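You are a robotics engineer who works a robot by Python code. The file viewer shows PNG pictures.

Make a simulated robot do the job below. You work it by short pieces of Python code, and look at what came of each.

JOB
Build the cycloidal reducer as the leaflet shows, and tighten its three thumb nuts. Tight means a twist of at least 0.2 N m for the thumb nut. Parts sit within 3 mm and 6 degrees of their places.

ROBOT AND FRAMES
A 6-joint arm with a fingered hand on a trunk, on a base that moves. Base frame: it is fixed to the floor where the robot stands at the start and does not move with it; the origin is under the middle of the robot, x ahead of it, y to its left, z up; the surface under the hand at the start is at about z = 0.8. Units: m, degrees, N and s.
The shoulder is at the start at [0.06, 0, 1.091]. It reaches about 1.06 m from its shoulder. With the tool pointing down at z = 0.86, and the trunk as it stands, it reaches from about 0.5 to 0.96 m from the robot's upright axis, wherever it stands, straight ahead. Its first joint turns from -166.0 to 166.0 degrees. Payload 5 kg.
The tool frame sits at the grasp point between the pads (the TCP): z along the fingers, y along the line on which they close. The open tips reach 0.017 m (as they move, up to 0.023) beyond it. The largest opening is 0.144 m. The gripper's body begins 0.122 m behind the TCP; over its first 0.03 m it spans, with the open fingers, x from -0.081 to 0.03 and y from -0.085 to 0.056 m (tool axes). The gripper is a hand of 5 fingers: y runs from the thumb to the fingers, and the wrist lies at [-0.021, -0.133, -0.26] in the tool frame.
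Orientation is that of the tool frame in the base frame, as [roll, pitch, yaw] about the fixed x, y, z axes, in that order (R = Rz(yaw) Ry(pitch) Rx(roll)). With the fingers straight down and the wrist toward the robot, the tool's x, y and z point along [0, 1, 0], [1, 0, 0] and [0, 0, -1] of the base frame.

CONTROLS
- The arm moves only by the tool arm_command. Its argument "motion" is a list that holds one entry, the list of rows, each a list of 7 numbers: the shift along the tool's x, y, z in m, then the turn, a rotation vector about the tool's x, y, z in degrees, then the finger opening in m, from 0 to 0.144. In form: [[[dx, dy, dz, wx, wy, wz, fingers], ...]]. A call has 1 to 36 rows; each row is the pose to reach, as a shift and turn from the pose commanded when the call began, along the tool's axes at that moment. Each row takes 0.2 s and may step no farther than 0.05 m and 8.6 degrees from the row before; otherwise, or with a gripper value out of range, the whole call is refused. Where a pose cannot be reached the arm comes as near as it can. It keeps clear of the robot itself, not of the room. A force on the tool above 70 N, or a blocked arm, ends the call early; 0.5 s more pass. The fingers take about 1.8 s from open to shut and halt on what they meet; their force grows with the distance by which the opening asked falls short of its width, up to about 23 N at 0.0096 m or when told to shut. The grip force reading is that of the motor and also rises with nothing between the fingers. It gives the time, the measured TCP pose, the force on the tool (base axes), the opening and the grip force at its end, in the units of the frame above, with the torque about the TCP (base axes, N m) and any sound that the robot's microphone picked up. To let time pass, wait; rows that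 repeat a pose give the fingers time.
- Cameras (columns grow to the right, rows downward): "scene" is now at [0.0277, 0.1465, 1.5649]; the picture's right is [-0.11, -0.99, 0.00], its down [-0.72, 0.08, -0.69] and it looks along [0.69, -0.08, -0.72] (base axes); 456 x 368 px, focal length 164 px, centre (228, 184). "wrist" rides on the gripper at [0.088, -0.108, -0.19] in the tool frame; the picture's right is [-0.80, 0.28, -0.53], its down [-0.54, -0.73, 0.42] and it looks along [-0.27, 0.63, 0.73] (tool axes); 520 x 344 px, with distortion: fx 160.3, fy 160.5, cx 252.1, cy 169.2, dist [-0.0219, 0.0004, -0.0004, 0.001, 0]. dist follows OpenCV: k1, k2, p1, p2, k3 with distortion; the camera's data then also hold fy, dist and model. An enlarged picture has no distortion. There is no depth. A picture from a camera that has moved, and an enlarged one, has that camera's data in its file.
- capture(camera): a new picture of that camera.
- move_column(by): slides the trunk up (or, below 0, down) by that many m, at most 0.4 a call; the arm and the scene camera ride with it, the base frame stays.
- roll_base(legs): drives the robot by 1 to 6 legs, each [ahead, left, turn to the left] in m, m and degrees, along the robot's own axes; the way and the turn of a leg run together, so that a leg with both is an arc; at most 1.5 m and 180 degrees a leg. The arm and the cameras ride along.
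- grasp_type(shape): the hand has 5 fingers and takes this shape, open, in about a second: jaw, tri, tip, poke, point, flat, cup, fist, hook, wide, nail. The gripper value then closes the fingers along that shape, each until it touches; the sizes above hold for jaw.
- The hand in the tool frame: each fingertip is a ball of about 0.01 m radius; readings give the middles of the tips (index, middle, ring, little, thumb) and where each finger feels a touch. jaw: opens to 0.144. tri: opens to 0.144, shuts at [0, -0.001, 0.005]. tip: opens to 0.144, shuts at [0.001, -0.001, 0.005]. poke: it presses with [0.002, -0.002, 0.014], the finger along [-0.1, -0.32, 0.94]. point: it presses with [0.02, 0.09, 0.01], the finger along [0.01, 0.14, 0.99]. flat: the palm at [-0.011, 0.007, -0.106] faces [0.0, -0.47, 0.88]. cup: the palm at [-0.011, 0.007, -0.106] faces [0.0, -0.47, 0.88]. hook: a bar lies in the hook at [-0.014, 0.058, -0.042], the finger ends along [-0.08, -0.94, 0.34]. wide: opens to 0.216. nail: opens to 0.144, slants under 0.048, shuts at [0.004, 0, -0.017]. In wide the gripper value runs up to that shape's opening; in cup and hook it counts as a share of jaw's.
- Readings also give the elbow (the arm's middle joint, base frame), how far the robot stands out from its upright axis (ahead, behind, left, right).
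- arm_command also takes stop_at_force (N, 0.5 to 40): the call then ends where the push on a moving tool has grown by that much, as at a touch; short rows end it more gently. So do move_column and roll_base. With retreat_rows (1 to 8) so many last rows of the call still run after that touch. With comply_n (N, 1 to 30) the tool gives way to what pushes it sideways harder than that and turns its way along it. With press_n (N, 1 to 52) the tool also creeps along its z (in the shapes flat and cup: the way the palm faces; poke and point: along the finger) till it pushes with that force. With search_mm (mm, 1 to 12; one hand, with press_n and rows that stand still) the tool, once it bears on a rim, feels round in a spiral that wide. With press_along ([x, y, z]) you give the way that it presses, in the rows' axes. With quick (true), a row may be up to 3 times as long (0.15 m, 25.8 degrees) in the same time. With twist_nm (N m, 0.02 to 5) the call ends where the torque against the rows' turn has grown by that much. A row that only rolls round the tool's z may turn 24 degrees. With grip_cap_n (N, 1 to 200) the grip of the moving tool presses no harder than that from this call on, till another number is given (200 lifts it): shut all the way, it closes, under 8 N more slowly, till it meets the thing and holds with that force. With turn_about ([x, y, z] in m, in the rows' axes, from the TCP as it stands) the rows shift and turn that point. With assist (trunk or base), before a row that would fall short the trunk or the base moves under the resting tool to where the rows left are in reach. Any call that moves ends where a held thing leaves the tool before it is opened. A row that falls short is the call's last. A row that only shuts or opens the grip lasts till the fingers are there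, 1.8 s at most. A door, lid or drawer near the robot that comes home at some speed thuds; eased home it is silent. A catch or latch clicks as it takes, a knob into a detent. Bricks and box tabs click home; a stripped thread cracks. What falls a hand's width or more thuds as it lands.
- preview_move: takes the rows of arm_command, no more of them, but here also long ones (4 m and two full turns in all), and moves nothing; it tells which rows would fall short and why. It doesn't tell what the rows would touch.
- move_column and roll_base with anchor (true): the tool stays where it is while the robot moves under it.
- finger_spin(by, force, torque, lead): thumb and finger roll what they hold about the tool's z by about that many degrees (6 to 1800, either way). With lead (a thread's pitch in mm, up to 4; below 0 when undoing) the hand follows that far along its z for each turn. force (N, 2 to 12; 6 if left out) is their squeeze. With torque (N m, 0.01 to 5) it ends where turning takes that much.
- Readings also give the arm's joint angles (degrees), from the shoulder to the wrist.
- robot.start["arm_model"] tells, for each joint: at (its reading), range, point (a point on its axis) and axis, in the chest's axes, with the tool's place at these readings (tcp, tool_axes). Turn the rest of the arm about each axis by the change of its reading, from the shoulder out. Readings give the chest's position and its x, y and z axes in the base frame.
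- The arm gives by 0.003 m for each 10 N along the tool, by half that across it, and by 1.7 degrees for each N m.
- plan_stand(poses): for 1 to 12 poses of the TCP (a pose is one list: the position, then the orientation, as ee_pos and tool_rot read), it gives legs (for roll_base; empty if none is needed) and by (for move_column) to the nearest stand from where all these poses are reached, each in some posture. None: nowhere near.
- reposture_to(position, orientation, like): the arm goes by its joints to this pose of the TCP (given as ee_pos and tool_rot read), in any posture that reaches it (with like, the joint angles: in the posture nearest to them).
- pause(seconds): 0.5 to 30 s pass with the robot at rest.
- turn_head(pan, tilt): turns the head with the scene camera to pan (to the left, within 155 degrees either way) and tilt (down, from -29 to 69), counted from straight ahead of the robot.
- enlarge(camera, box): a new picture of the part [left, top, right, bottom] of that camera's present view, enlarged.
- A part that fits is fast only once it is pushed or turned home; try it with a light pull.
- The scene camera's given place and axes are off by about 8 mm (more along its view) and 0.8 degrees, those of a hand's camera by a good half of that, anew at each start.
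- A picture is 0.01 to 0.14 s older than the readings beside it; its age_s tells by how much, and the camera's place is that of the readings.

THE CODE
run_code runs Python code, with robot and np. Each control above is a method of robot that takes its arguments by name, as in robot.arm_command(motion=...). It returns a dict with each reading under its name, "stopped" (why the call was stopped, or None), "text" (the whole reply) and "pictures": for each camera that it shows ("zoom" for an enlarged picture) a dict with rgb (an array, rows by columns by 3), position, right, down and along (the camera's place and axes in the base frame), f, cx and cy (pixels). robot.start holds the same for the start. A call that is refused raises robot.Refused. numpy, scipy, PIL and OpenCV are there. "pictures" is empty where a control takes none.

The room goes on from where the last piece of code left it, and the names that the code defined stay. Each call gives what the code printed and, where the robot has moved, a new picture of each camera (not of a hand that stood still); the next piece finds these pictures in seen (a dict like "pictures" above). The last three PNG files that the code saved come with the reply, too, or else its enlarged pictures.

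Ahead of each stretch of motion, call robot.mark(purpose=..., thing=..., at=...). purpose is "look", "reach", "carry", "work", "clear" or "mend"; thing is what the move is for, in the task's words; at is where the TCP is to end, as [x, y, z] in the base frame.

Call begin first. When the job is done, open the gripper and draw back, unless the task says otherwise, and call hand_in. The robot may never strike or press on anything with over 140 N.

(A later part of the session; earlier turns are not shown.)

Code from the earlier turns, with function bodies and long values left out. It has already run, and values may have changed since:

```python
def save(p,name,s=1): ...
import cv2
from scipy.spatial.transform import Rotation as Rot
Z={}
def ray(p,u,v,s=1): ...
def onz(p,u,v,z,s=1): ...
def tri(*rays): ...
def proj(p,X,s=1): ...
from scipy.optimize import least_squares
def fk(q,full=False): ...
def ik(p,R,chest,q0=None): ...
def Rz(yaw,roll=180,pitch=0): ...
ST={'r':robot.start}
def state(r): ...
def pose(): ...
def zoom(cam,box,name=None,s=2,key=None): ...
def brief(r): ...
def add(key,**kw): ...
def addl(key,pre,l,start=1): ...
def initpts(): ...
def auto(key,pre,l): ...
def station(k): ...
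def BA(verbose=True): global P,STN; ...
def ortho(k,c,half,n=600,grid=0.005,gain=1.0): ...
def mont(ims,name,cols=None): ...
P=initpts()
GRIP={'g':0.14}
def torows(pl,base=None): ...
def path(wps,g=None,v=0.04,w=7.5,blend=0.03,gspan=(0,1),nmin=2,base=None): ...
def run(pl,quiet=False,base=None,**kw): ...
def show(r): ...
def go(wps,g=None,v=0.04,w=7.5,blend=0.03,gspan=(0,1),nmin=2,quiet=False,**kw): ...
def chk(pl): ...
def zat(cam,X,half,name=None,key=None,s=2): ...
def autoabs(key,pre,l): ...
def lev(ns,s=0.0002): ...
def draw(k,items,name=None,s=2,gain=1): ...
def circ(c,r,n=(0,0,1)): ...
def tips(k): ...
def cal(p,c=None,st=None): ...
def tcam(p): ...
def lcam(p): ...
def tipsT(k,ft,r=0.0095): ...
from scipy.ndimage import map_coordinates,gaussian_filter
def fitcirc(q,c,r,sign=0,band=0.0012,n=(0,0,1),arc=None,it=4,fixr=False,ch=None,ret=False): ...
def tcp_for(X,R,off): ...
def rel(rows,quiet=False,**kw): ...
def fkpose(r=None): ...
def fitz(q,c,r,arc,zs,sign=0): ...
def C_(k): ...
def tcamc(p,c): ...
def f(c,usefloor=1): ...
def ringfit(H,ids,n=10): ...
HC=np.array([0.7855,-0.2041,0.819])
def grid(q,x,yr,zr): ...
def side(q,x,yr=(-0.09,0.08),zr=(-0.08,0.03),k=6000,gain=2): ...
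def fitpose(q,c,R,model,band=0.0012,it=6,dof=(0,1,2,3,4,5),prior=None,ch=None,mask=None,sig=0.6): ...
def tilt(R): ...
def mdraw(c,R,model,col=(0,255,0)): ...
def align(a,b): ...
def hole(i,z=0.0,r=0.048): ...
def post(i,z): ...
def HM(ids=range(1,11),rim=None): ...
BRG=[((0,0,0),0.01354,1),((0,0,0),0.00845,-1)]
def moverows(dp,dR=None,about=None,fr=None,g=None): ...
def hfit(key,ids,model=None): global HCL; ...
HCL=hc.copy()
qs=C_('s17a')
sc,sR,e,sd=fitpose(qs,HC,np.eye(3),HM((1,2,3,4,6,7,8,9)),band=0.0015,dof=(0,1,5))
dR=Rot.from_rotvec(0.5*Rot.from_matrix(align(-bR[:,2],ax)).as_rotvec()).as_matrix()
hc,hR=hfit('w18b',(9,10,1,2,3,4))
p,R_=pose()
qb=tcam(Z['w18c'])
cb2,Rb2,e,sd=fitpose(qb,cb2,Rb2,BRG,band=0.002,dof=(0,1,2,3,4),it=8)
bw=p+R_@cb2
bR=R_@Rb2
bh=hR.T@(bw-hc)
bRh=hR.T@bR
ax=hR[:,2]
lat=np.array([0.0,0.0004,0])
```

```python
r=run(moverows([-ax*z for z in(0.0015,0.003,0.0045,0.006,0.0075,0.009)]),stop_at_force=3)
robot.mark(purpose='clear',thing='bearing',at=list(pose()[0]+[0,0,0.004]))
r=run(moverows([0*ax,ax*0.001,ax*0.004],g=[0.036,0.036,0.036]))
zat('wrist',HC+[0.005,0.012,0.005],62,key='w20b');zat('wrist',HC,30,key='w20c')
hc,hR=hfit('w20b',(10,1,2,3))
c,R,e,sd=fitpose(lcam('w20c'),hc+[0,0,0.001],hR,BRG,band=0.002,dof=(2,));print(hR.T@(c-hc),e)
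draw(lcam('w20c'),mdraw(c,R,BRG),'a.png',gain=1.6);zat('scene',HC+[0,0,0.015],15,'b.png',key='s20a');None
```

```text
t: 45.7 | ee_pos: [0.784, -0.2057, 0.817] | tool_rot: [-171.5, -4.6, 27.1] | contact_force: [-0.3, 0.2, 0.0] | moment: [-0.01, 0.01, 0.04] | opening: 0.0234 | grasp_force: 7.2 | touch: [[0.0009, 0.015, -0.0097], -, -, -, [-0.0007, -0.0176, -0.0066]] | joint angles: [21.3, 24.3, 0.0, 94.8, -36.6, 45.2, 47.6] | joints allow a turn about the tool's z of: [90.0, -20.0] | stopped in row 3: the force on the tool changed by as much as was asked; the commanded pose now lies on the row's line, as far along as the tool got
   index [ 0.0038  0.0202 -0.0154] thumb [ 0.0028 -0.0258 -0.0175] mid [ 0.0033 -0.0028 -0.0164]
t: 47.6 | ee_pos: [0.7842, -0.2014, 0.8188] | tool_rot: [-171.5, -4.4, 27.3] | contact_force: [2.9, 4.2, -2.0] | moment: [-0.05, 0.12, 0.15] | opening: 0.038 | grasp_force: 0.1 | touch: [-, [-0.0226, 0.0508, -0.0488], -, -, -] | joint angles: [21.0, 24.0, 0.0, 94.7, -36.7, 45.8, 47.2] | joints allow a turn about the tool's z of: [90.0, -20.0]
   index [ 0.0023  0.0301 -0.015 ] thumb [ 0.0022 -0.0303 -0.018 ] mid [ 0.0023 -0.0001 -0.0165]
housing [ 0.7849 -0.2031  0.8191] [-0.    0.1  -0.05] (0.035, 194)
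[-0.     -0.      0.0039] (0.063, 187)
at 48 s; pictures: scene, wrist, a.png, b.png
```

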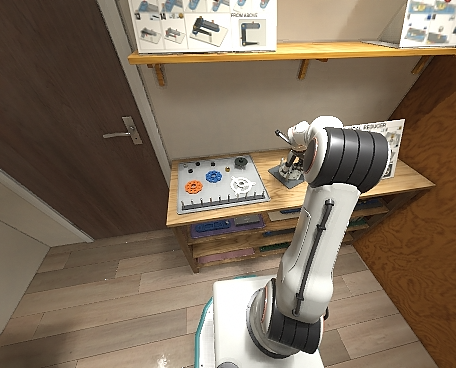

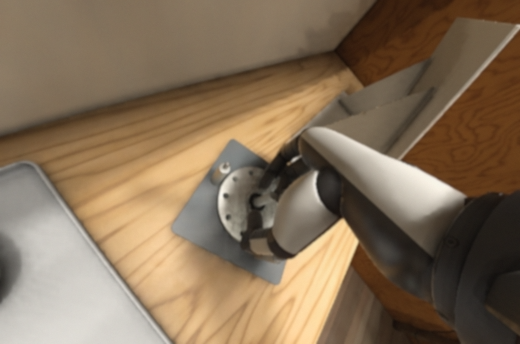

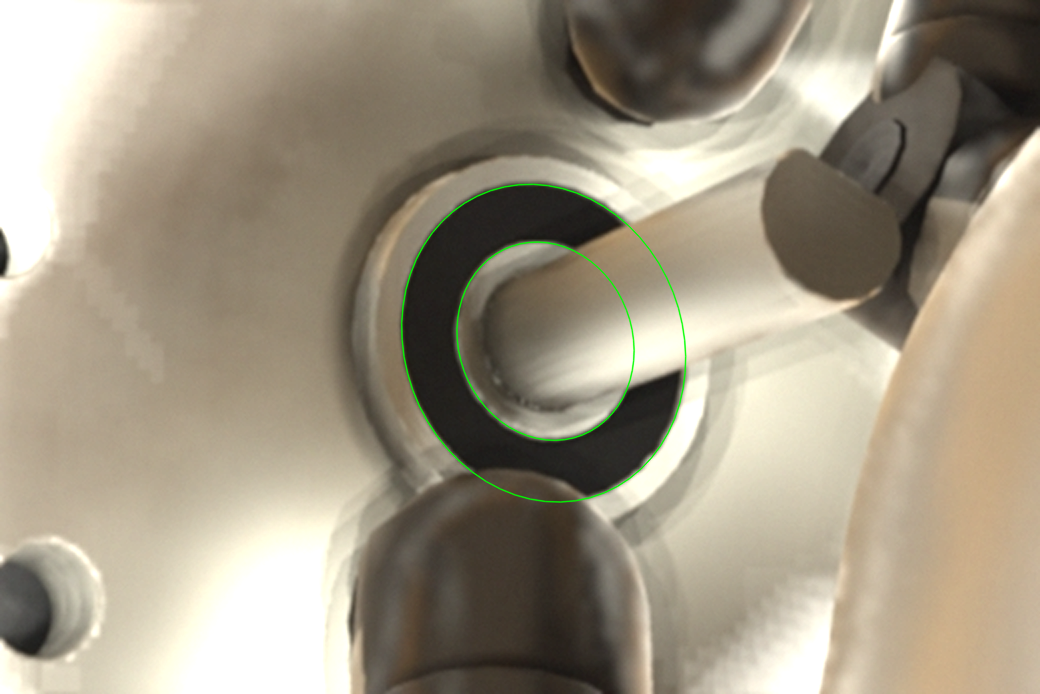

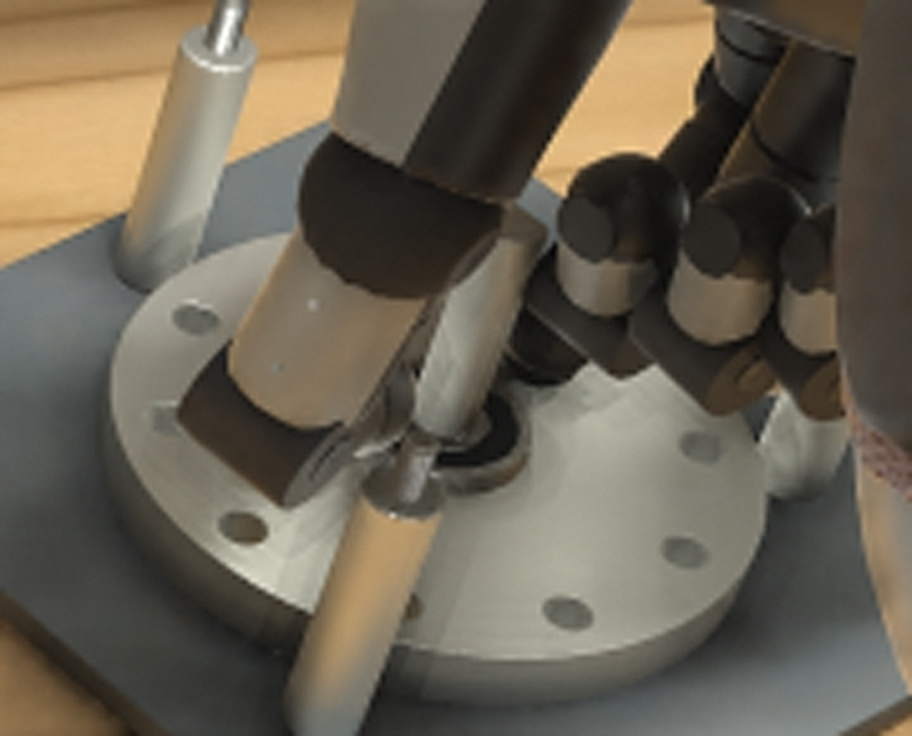

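```python
ims=[]
for k,ids in(('w16b',(9,10,1,2,3,4,5)),('w17b',(9,10,1,2,3,4))):
    c,R=hfit(k,ids);q=lcam(k)
    im=draw(q,mdraw(c,R,[((0,0,-0.006),0.0163,0,)],(0,255,0))+mdraw(c,R,[((0,0,-0.010),0.0163,0)],(255,0,0))+mdraw(c,R,[((0,0,-0.006),0.006,0)],(0,255,0))+mdraw(c,R,[((0,0,-0.010),0.006,0)],(255,0,0)),s=4,gain=1.8);u,v=proj(q,c,4)[0].astype(int);ims.append(im[v-250:v+250,u-250:u+250])
    ims.append(draw(q,[],s=4,gain=1.8)[v-250:v+250,u-250:u+250])
mont(ims,'a.png',2)
qs=C_('s3h');sc,sR,e,sd=fitpose(qs,HC,np.eye(3),HM((1,2,3,4,6,7,8,9)),band=0.0015,dof=(0,1,5));u,v=proj(qs,sc,6)[0].astype(int)
mont([draw(qs,mdraw(sc,sR,[((0,0,-0.006),0.0163,0)])+mdraw(sc,sR,[((0,0,-0.010),0.0163,0)],(255,0,0))+mdraw(sc,sR,[((0,0,0),0.0163,0)],(0,128,255)),s=6,gain=1.3)[v-200:v+200,u-250:u+250],draw(qs,[],s=6,gain=1.3)[v-200:v+200,u-250:u+250]],'b.png')
mont([side(tcam(Z['w12a']),0.011,(-0.06,0.06),(-0.06,0.03),4500),side(tcam(Z['w7a']),0.011,(-0.06,0.06),(-0.06,0.03),4500)],'c.png')
```

```text
housing [ 0.7849 -0.2037  0.8209] [ 0.22 -0.36  0.05] (0.04, 338)
housing [ 0.786  -0.2026  0.8213] [ 0.39 -0.08 -0.11] (0.059, 289)
at 48 s; pictures: a.png, b.png, c.png
```

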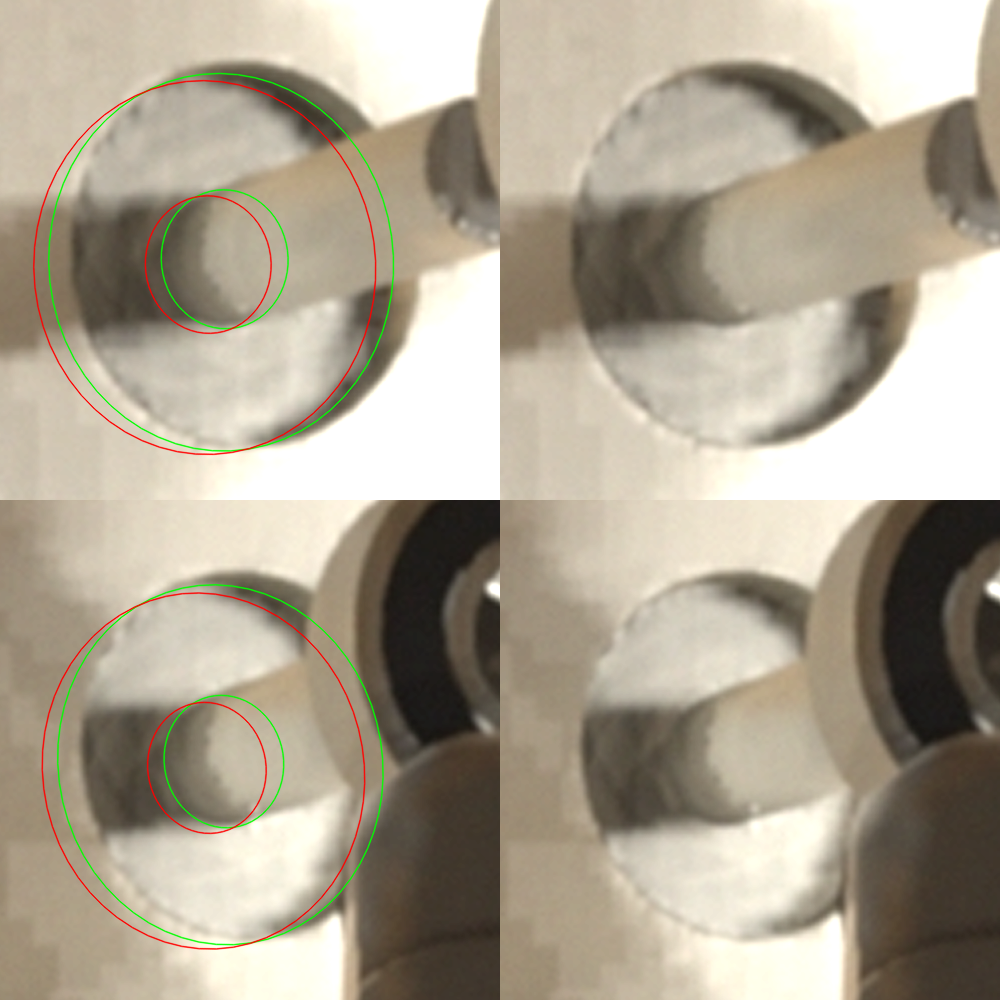

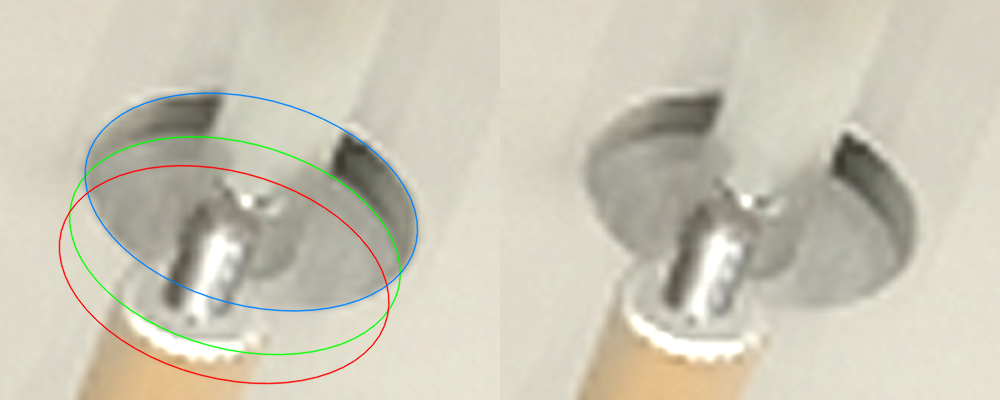

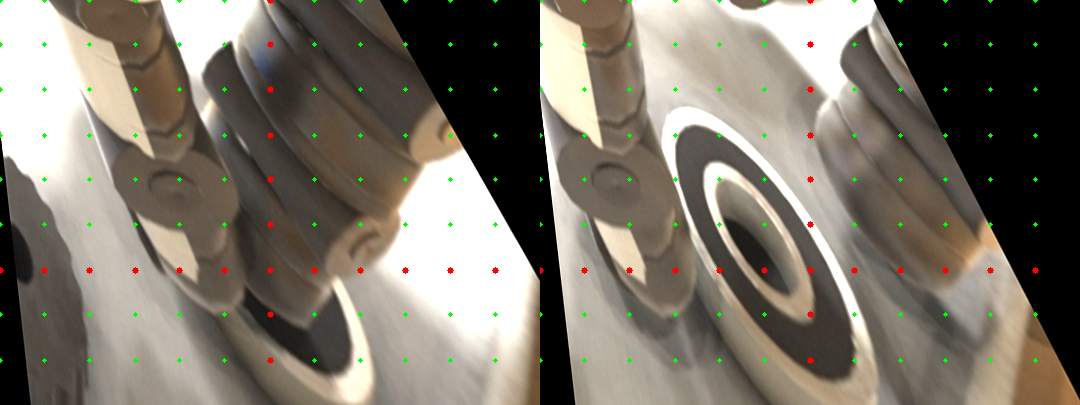

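```python
def handpts(op=0.006,extra=0.0):
    d=(op-0.006)/2+extra;segs=[((0,-0.014-d,0.004),(0,-0.025-d,-0.019),0.0115),((0,-0.025-d,-0.019),(0,-0.039-d,-0.057),0.0125),((0.002,0.010+d,0.006),(0.002,0.025+d*0.8,-0.009),0.009),((0.002,0.025+d*0.8,-0.009),(0.002,0.041+d*0.6,-0.034),0.0095),
      ((-0.014,0.008,-0.046),(-0.017,0.042,-0.047),0.0095),((-0.036,0.003,-0.055),(-0.04,0.036,-0.05),0.0095),((-0.055,0,-0.063),(-0.06,0.025,-0.062),0.0095)]
    return np.array([[*(np.array(a)+(np.array(b)-np.array(a))*t),r] for a,b,r in segs for t in np.linspace(0,1,9)])
def clear(T,R,H,obs):
    X=T+H[:,:3]@R.T;m=1
    for c,r,top in obs:
        dr=np.maximum(np.linalg.norm(X[:,:2]-c[:2],axis=1)-r,0);dz=np.maximum(X[:,2]-top,0);m=min(m,(np.hypot(dr,dz)-H[:,3]).min())
    return m
FIX=[(np.zeros(3),0.006,0.05)]+[(post(i,0),0.007,0.042) for i in range(3)]+[(post(i,0),0.003,0.054) for i in range(3)]
yaws=np.arange(20,151,10);print('yaw       ',yaws)
H=handpts(0.006,0.004)
for i in range(1,11):
    for nm,nb in(('none',[]),('prev',[i-1]),('next',[i+1]),('both',[i-1,i+1])):
        obs=FIX+[(hole(j),0.004,0.04) for j in nb]
        print(i,nm,np.array([1000*clear(tcp_for(hole(i,0.04),Rz(y),[0.001,-0.002,-0.002]),Rz(y),H,obs) for y in yaws]).round(0).astype(int))
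```

```text
yaw        [ 20  30  40  50  60  70  80  90 100 110 120 130 140 150]
1 none [  5   8  11  13  13   9   6   4   4   0  -4  -8 -10  -9]
1 prev [  3   7  11  13  13   9   6   4   4   0  -4  -8 -10  -9]
1 next [ -5  -5  -3   0   3   6   6   4   4   0  -4  -8 -10  -9]
1 both [ -5  -5  -3   0   3   6   6   4   4   0  -4  -8 -10  -9]
2 none [  9   6   3  -1  -5  -9 -10  -9  -7  -2   2   4   5   7]
2 prev [ -7  -7  -4  -1  -5  -9 -10  -9  -7  -2   2   4   5   7]
2 next [  3   0  -3  -5  -5  -9 -10  -9  -7  -2   2   4   5   7]
2 both [ -7  -7  -4  -5  -5  -9 -10  -9  -7  -2   2   4   5   7]
3 none [11 17 18 14  9  7  9 13 18 23 18 14 10  6]
3 prev [ 6  2 -3 -6 -7 -6 -2  2  7 10 13 14 10  6]
3 next [11 11  8  5  2 -1 -4 -5 -5 -3 -1  2  6  6]
3 both [ 6  2 -3 -6 -7 -6 -4 -5 -5 -3 -1  2  6  6]
4 none [-1  0  3  8  4  1 -2 -5 -4 -1  2  6  9 13]
4 prev [-1  0  3  8  4  0 -4 -7 -7 -4  0  4  8 12]
4 next [-1  0  3  8  4  1 -2 -5 -4 -2 -4 -5 -5 -2]
4 both [-1  0  3  8  4  0 -4 -7 -7 -4 -4 -5 -5 -2]
5 none [-10 -12 -12 -12 -10  -7  -4  -1   2   5   7  10   9   7]
5 prev [-10 -12 -12 -12 -10  -7  -4  -1   2  -2  -6  -7  -6  -3]
5 next [-10 -12 -12 -12 -10  -7  -4  -1   2   5   6   3   0  -3]
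5 both [-10 -12 -12 -12 -10  -7  -4  -1   2  -2  -6  -7  -6  -3]
6 none [ 6  8 12 15 13  8  3  0 -1  2  7 12 18 15]
6 prev [ 2  5  8 11 13  8  3  0 -1  2  7  5  1 -3]
6 next [-7 -7 -4  1  5  8  3  0 -1  2  7 12 11  8]
6 both [-7 -7 -4  1  5  8  3  0 -1  2  7  5  1 -3]
7 none [ 4  0 -1  2  7 12 17 17 11  6  1 -1  0  4]
7 prev [-5 -5 -3  0  3  6 10 13 11  6  1 -1  0  4]
7 next [ 4  0 -3 -6 -7 -6 -2  2  7  6  1 -1  0  4]
7 both [-5 -5 -3 -6 -7 -6 -2  2  7  6  1 -1  0  4]
8 none [-9 -6 -3  0  3  6  8 10  8  6  3  0 -3 -5]
8 prev [-9 -6 -3 -5 -5 -4 -2  1  4  6  3  0 -3 -5]
8 next [-9 -6 -3  0  3  0 -4 -7 -7 -4  0  0 -3 -5]
8 both [-9 -6 -3 -5 -5 -4 -4 -7 -7 -4  0  0 -3 -5]
9 none [ 4  4  6  9 13 14 11  8  4  1 -3 -5 -4 -1]
9 prev [ 4  4  6  5  2 -1 -4 -5 -5 -3 -3 -5 -4 -1]
9 next [ 4  4  6  9 13 13 10  6  2 -2 -6 -7 -6 -3]
9 both [ 4  4  6  5  2 -1 -4 -5 -5 -3 -6 -7 -6 -3]
10 none [14 10  7  5  4  5  7 11 15 20 21 17 12  8]
10 prev [14 10  7  5  4  5  7  4  1 -2 -4 -5 -5 -2]
10 next [ 2  5  7  5  4  5  7 11 14 12  9  5  1 -3]
10 both [ 2  5  7  5  4  5  7  4  1 -2 -4 -5 -5 -3]
at 48 s; pictures: none, as the robot has not moved
```

```python
ORDER=[(2,22),(1,75),(10,95),(8,90),(9,42),(7,100),(5,125),(6,70),(3,120),(4,50)]
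p,R_=pose()
robot.mark(purpose='clear',thing='bearing',at=[0.783,-0.195,0.905])
r=go([(p+[0.0005,0.0,0.02],R_),(p+[0.0,0.0,0.055],R_),([0.778,-0.195,0.907],Rz(29))],v=0.025,blend=0.01,g=0.04)
r=state(robot.grasp_type(shape='tip'));GRIP['g']=0.14
zat('wrist',HC+[0,0,0.0],55,'b.png',key='w21a');hc,hR=hfit('w21a',(9,10,1,2,3,4))
c,R,e,sd=fitpose(lcam('w21a'),hc+[0,0,0.004],hR,BRG,band=0.002,dof=(2,));print('bearing top',hR.T@(c-hc),e)
Rg=Rz(50);T=tcp_for(P['p10']+[0,0,0.0],Rg,[0.001,-0.002,0.027])
robot.mark(purpose='reach',thing='pin',at=list(T-[0,0,0.028]))
pl=path([(T+[0.02,-0.03,0.02],Rz(47)),(T,Rg)],g=0.02,v=0.03,gspan=(0,0.75));chk(pl);r=run(pl)
zat('wrist',P['p10'],50,key='w22a');q=lcam('w22a');draw(q,[(circ(P[f'p{i}'],0.004),(0,255,0)) for i in(8,9,10)],'a.png',gain=1.3);None
```

```text
t: 49.2 | ee_pos: [0.7779, -0.1981, 0.9084] | tool_rot: [-179.9, -0.4, 28.4] | contact_force: [0.6, 0.8, 0.4] | moment: [0.01, -0.01, 0.05] | opening: 0.0391 | grasp_force: 0.1 | joint angles: [16.6, 16.1, 0.0, 94.7, -49.7, 54.4, 50.1] | joints allow a turn about the tool's z of: [90.0, -150.0]
   index [ 0.0025  0.0298 -0.0154] thumb [ 0.0035 -0.0314 -0.0184] mid [ 0.003  -0.0008 -0.0169]
housing [ 0.786  -0.2037  0.8187] [ 0.43 -0.21 -0.19] (0.049, 287)
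bearing top [0.     0.     0.0042] (0.097, 200)
n 10 end [  1.2 -12.3 131.  -49.7  43.5  53.6   0. ] min [  1. -12.  96. -50.  44.  50.   0.] max [ 16.1  15.3 131.  -48.   53.7  53.6   0. ]
t: 54.0 | ee_pos: [0.6353, -0.0178, 0.8835] | tool_rot: [179.7, -0.2, 50.1] | contact_force: [-0.7, -0.3, -0.3] | moment: [0.0, 0.01, 0.02] | opening: 0.0198 | grasp_force: 0.0 | joint angles: [1.7, -13.2, 0.0, 131.7, -49.3, 42.9, 53.2] | joints allow a turn about the tool's z of: [190.0, -10.0]
   index [0.0009 0.0191 0.0061] thumb [-0.0003 -0.0206  0.0042] mid [ 0.0003 -0.0008  0.0052]
at 54 s; pictures: scene, wrist, b.png, a.png
```

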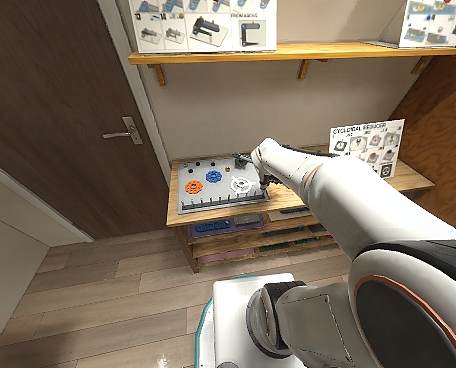

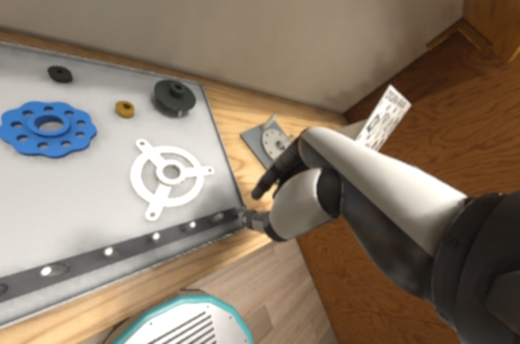

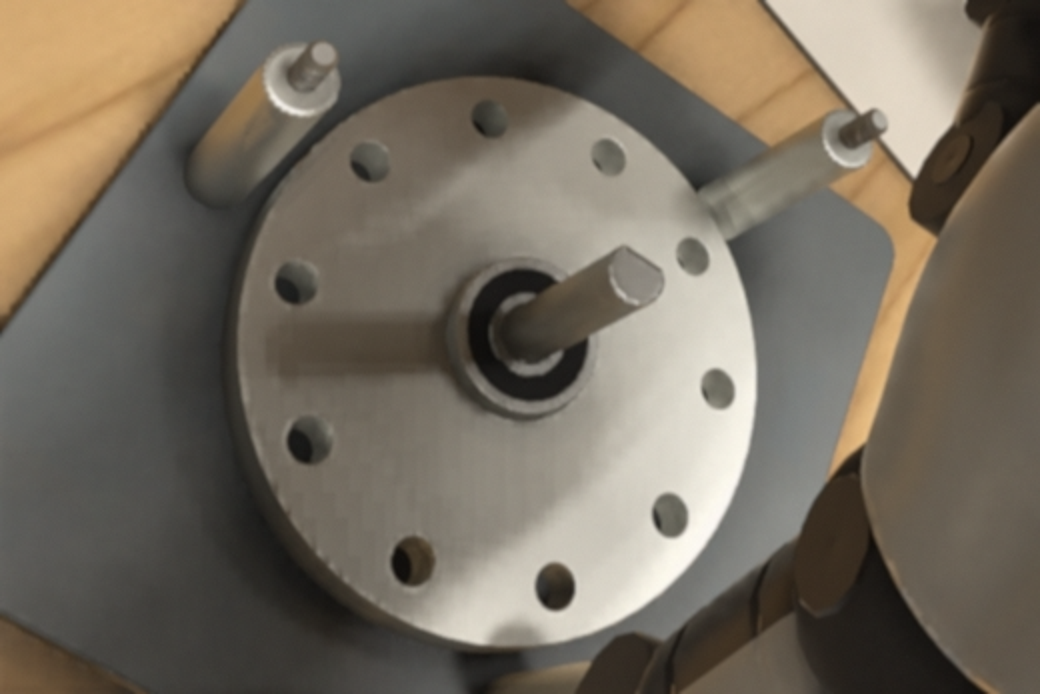

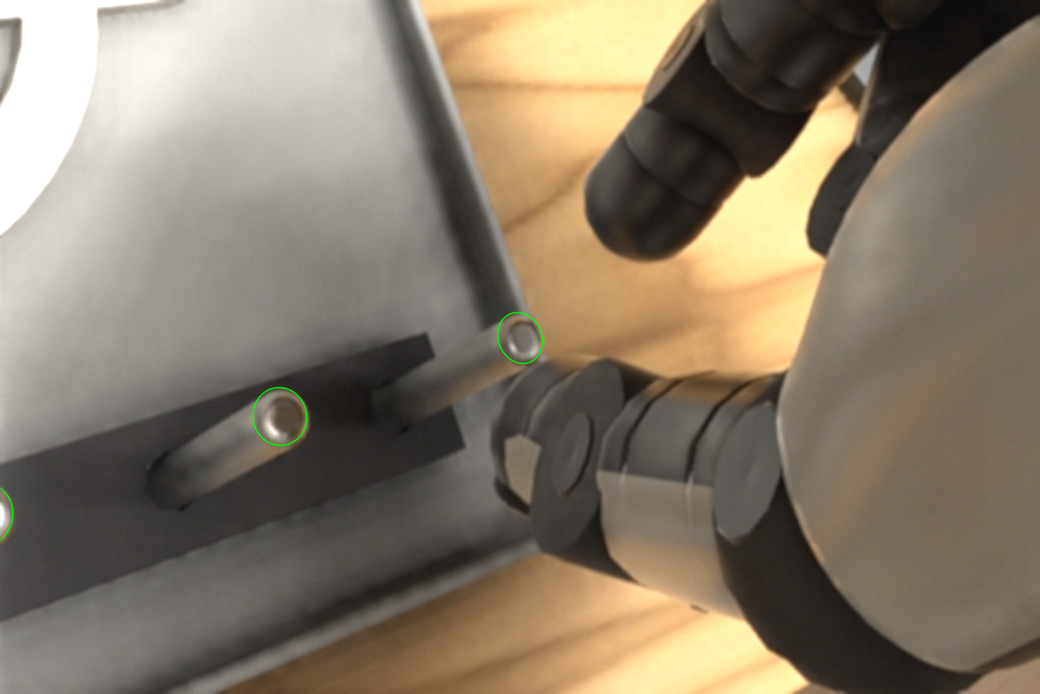

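```python
p,R_=pose();q=lcam('w22a');c10=onz(q,520,338,0.856,2);print(R_.T@(c10-p))
T=tcp_for(c10,Rg,[0.0008,-0.0015,-0.002])
r=go([(T+[0,0,0.018],Rg),(T,Rg)],v=0.015,blend=0.004,g=0.018,quiet=True)
zat('wrist',pose()[0]-[0,0,0.015],45,'b.png',key='w23a')
r=rel([[0,0,0,0,0,0,0.0]],grip_cap_n=12)
zat('wrist',pose()[0]-[0,0,0.015],45,'c.png',key='w23b');zg=r['ee_pos'][2]
robot.mark(purpose='carry',thing='pin',at=list(HC+hole(2,0.055)))
if r.get('touch'):
    r=rel([[0,0,-z,0,0,0,0] for z in(0.005,0.014,0.026)])
zat('wrist',pose()[0]-[0,0,0.025],35,key='w23c');q=tcam(Z['w23c'])
draw(q,[(circ([0.001,-0.002,z],0.004),(0,255,0)) for z in(-0.002,0.048)],'a.png',gain=1.3);None
```

```text
[ 0.004  -0.0006  0.0275]
t: 56.3 | ee_pos: [0.6394, -0.0179, 0.8531] | tool_rot: [-179.9, 0.1, 50.1] | contact_force: [0.4, 0.2, 0.0] | mean force: [0.12, -0.03, 0.04] | moment: [0.01, 0.02, 0.0] | opening: 0.0054 | grasp_force: 11.8 | touch: [[0.0013, 0.0044, 0.005], -, -, -, [0.0002, -0.0038, 0.004]] | joint angles: [1.6, -9.9, 0.0, 133.0, -52.1, 39.2, 59.0] | joints allow a turn about the tool's z of: [190.0, -10.0]
   index [0.0023 0.0111 0.0058] thumb [-0.0002 -0.0116  0.0039] mid [ 0.001  -0.0002  0.0049]
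t: 57.4 | ee_pos: [0.6394, -0.0157, 0.8791] | tool_rot: [-179.9, 0.0, 50.1] | contact_force: [0.1, -0.7, -0.4] | moment: [0.06, -0.01, 0.01] | opening: 0.0048 | grasp_force: 12.1 | touch: [[0.001, 0.0044, 0.005], -, -, -, [0.0, -0.0047, 0.005]] | joint angles: [1.3, -12.0, 0.0, 131.0, -49.6, 43.0, 53.7] | joints allow a turn about the tool's z of: [190.0, -10.0]
   index [0.0019 0.0105 0.0056] thumb [-0.0002 -0.0116  0.0039] mid [ 0.0008 -0.0005  0.0047]
at 57 s; pictures: scene, wrist, b.png, c.png, a.png
```

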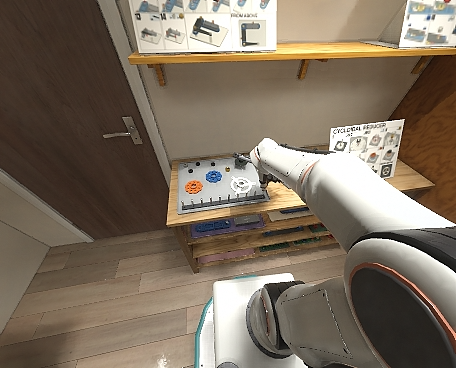

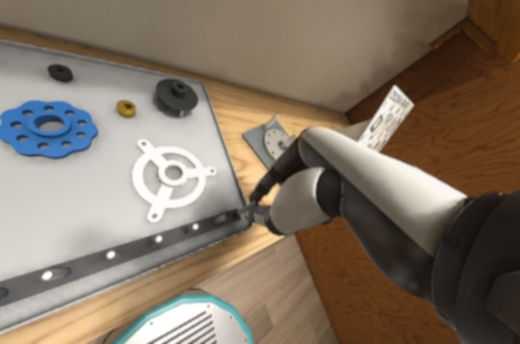

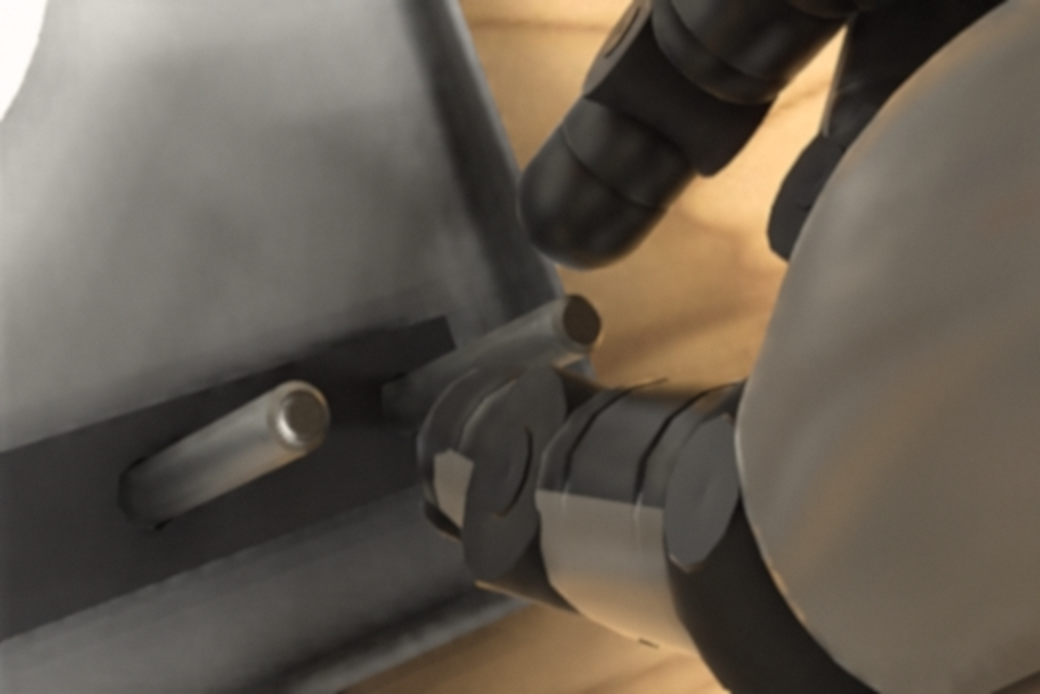

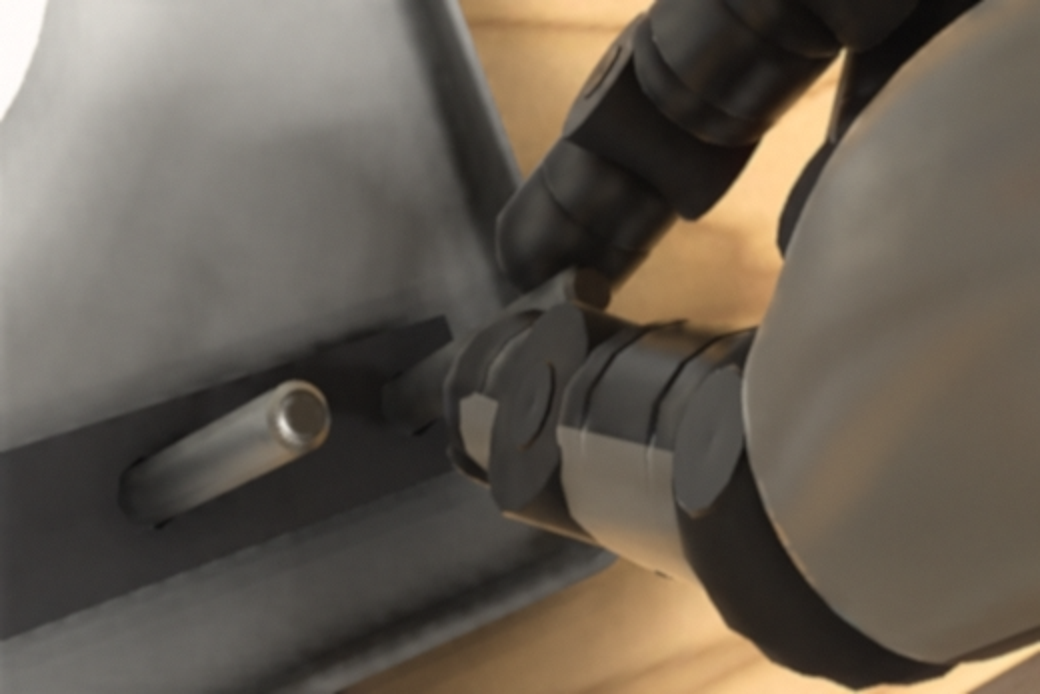

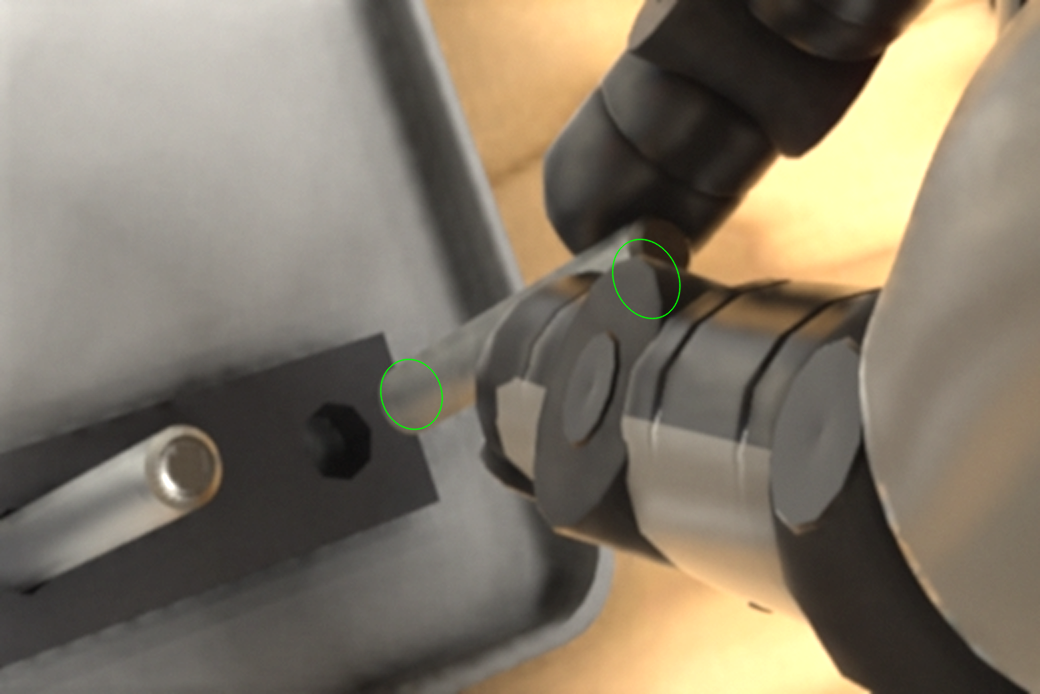

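```python
def cylpts(q,top,a,L=0.05,r=0.004,ch=0.0007,segs=((0.003,0.046),(0.041,0.047))):
    """silhouette samples: upper edge, lower edge, lower end arc, top arc; with outward directions"""
    v=top-q['position'];vp=v-a*(v@a);D=np.linalg.norm(vp);e1=vp/D;e2=np.cross(a,e1)
    if e2@q['down']>0: e2=-e2
    X=[];O=[];tag=[];s=r/D
    for sg,(t0,t1) in zip((1,-1),segs):
        n=sg*e2*np.sqrt(1-s*s)-e1*s
        for t in np.linspace(t0,t1,40 if sg>0 else 14): X.append(top+a*t+n*r);O.append(n);tag.append(0 if sg>0 else 1)
    for th in np.radians(np.linspace(-70,70,24)):
        n=-e1*np.cos(th)+e2*np.sin(th);X.append(top+a*(L-ch)+n*r);O.append(n);tag.append(2)
    for th in np.radians(np.linspace(-20,80,16)):
        n=e1*np.cos(th)+e2*np.sin(th);X.append(top+a*ch+n*r);O.append(n);tag.append(3)
    return np.array(X),np.array(O),np.array(tag)
def fitpin(q,pinch,ztop,t0=(0,0),sz=0.0008,band=0.002,sp=0.0003):
    im=gaussian_filter(np.asarray(q['rgb']).astype(float),(1.0,1.0,0));x=np.array([pinch[0],pinch[1],t0[0],t0[1],ztop])
    def geo(x):
        a=np.array([x[2],x[3],1.]);top=np.array([x[0],x[1],pinch[2]])+a*(x[4]-pinch[2]);return top,a/np.linalg.norm(a)
    ppm=q['f']/0.26
    for i in range(7):
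        top,a=geo(x);X,O,tag=cylpts(q,top,a);u0=proj(q,X);tg=np.where((tag<2)[:,None],a,np.cross(a,O));t=proj(q,X+1e-4*tg)-u0;n=np.stack([t[:,1],-t[:,0]],1);n/=np.linalg.norm(n,axis=1)[:,None]
        b=max(band*ppm,2.5);d=np.linspace(-b,b,61);uv=u0[:,None]+d[None,:,None]*n[:,None]
        I=np.stack([map_coordinates(im[...,k],[uv[...,1].ravel(),uv[...,0].ravel()],order=3,mode='nearest').reshape(len(X),-1) for k in range(3)],-1)
        G=np.gradient(I,axis=1);m=G.mean(-1,keepdims=True);G=np.sqrt((m[...,0])**2+4*((G-m)**2).sum(-1))/(I.mean(-1)+40)
        j=G.argmax(1);w=G.max(1);ok=(j>0)&(j<60);w=np.clip(w/np.percentile(w,60),0,1)*ok;e=u0+d[j][:,None]*n
        def f(x):
            Xn=cylpts(q,*geo(x))[0];return np.r_[w*((proj(q,Xn)-e)*n).sum(1)/1.2,(x[:2]-pinch[:2])/sp,(x[4]-ztop)/sz]
        s=least_squares(f,x,loss='cauchy',x_scale=[1e-3,1e-3,1e-2,1e-2,1e-3],f_scale=max(1,b/5));x=s.x;band*=0.7
    top,a=geo(x);return top,a,[round(float(np.median(np.abs(s.fun[:len(X)][(tag==k)&ok]))*1.2/ppm*1000),2) if((tag==k)&ok).any() else None for k in range(4)]
def pinitems(q,top,a,col=(0,255,0)):
    X,O,tag=cylpts(q,top,a);return [(X[tag==k],col) for k in range(4)]
def pinch():
    t=ST['r']['touch'];return (np.array(t[0],float)+np.array(t[4],float))/2
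print(ST['r']['touch'])
q=tcam(Z['w23c']);top,a,e=fitpin(q,pinch(),-0.003,(0,-0.05));print(top,top+a*0.05,np.degrees(a[:2]),e)
draw(q,pinitems(q,top,a),'a.png',gain=1.3)
q=tcam(Z['w23a']);print([onz(q,*uv,z,2) for uv in((580,320),(301,415)) for z in(-0.002,-0.003)],np.linalg.norm(onz(q,580,320,-0.0025,2)-onz(q,301,415,-0.0025,2)))
```

```text
[[0.001, 0.0044, 0.005], None, None, None, [0.0, -0.0047, 0.005]]
[ 0.0007  0.0009 -0.0032] [ 0.002  -0.0038  0.0465] [ 1.4257 -5.4194] [0.06, 0.05, 0.03, 0.14]
[array([ 0.0004, -0.0026, -0.002 ]), array([ 0.0008, -0.0032, -0.003 ]), array([ 0.0305, -0.032 , -0.002 ]), array([ 0.0308, -0.0324, -0.003 ])] 0.0419152895630634
at 57 s; pictures: a.png
```

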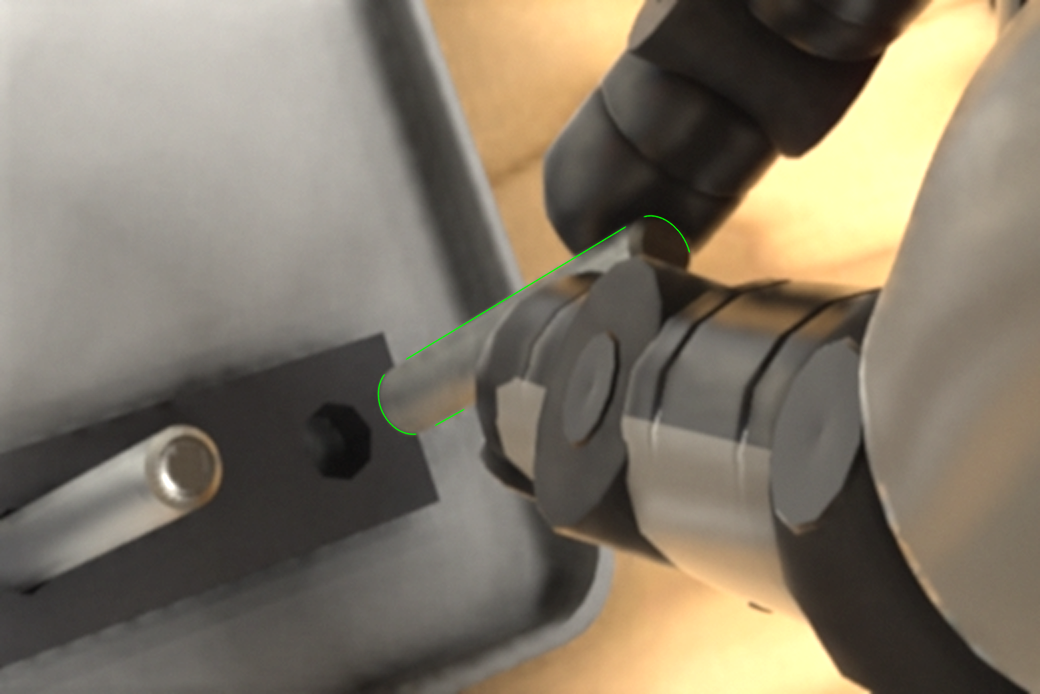

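```python
from matplotlib.path import Path as MP
```

```text
Traceback (most recent call last):
  File "code57", line 1, in <module>
    from matplotlib.path import Path as MP
ModuleNotFoundError: No module named 'matplotlib'
at 57 s; pictures: none, as the robot has not moved
```

```python
W1=dict(robot.start['pictures']['wrist']);W1['cam']='wrist'
POLY=np.array([(300,122),(268,158),(249,184),(248,200),(243,212),(243,227),(262,239),(290,243),(335,220),(520,344),(520,120)],np.float32)
PINS=[]
def occl(key,hc,hR,held=None,extra=[]):
    q=lcam(key);qf=lcam(dict(W1,tcp=Z[key]['tcp'],R=Z[key]['R']));obs=FIX+[(hole(j),0.0045,0.041) for j in PINS]+extra
    def mask(u0,X):
        ok=np.array([cv2.pointPolygonTest(POLY,(float(u),float(v)),False)<0 for u,v in proj(qf,X)])
        Xh=(X-hc)@hR;o=hR.T@(q['position']-hc);d=o-Xh
        for c,r,top in obs:
            tm=np.clip((top+0.001-Xh[:,2])/d[:,2],0,1);t=np.clip(((c[:2]-Xh[:,:2])*d[:,:2]).sum(1)/(d[:,:2]**2).sum(1),0,tm)
            ok&=~((np.linalg.norm(Xh[:,:2]+t[:,None]*d[:,:2]-c[:2],axis=1)<r+0.0012)&(tm>0))
        if held is not None:
            dn=q['position']-X;dn/=np.linalg.norm(dn,axis=1)[:,None]
            for Y,r in held: ok&=np.linalg.norm(np.cross(Y-X,dn),axis=1)>r
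        return ok
    return mask
hc,hR=hfit('w21a',range(1,11));q=lcam('w21a')
def inh(q,hc,hR):
    q=dict(q);q['position']=hR.T@(q['position']-hc)
    for k in('right','down','along'): q[k]=hR.T@q[k]
    return q
qh=inh(q,hc,hR)
print('rim',fitcirc(qh,[0,0,0],0.058,0,band=0.001,arc=[(-60,10),(40,130)]),'seal',fitcirc(qh,[0,0,0.0041],0.0135,1,band=0.001,arc=[(-50,200)]))
for i,(z,r) in((0,(0.041,0.007)),(2,(0.041,0.007))): print(post(i,z),fitcirc(qh,post(i,z),r,0,band=0.001))
mont([ortho(qh,[0,0,0.049],0.012,480,0.002,gain=1.3),ortho(qh,[0,0,0.050],0.012,480,0.002,gain=1.3)],'b.png')
PT,PA=top,a
def hovertarget(i,yaw,h):
    Rp=Rz(yaw)@align(PA,[0,0,1]);return tcp_for(HC+hole(i,h),Rp,PT+PA*0.05),Rp
HC=np.array([0.7854,-0.2035,0.8198])
T,Rp=hovertarget(2,22,0.008);p,R_=pose()
robot.mark(purpose='carry',thing='pin',at=list(T-[0,0,0.016]))
pl=path([(p+[0.02,-0.015,0.035],Rz(46)),(T+[-0.015,0.012,0.052],Rp),(T,Rp)],v=0.035,g=0,blend=0.025);chk(pl);r=run(pl)
zat('wrist',HC+[0.01,0.01,0.005],56,'a.png',key='w24a');zat('scene',HC+hole(2,0.01),20,'c.png',key='s24a');None
```

```text
housing [ 0.7861 -0.2037  0.8185] [ 0.33 -0.16 -0.18] (0.045, 496)
rim (array([ 0.    , -0.0001,  0.    ]), np.float64(0.057992817478644085), 0.025133529447114722) seal (array([ 0.0001, -0.    ,  0.0041]), np.float64(0.013526265328845388), 0.023888828548146446)
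[0.0633 0.03   0.041 ] (array([0.0624, 0.0292, 0.041 ]), np.float64(0.006813967090466869), 0.0851668095305843)
[-0.0057 -0.0698  0.041 ] (array([-0.0053, -0.0696,  0.041 ]), np.float64(0.006785487420709275), 0.09659229371399795)
n 10 end [  9.1  24.6  90.  -64.4  61.4  67.7   0. ] min [  2. -12.  90. -64.  45.  52.   0.] max [  9.1  24.6 129.3 -49.5  65.2  67.7   0. ]
t: 59.9 | ee_pos: [0.8192, -0.1712, 0.8743] | tool_rot: [174.7, 1.5, 22.2] | contact_force: [-0.1, -0.3, -0.9] | moment: [0.02, -0.02, 0.01] | opening: 0.0054 | grasp_force: 12.3 | touch: [[0.001, 0.0041, 0.0058], -, -, -, [0.001, -0.0044, 0.0037]] | joint angles: [9.2, 24.6, 0.0, 89.8, -64.1, 61.5, 67.2] | joints allow a turn about the tool's z of: [70.0, -40.0]
   index [0.0019 0.0105 0.0056] thumb [-0.0002 -0.0116  0.0039] mid [ 0.0008 -0.0005  0.0047]
at 60 s; pictures: scene, wrist, b.png, a.png, c.png
```

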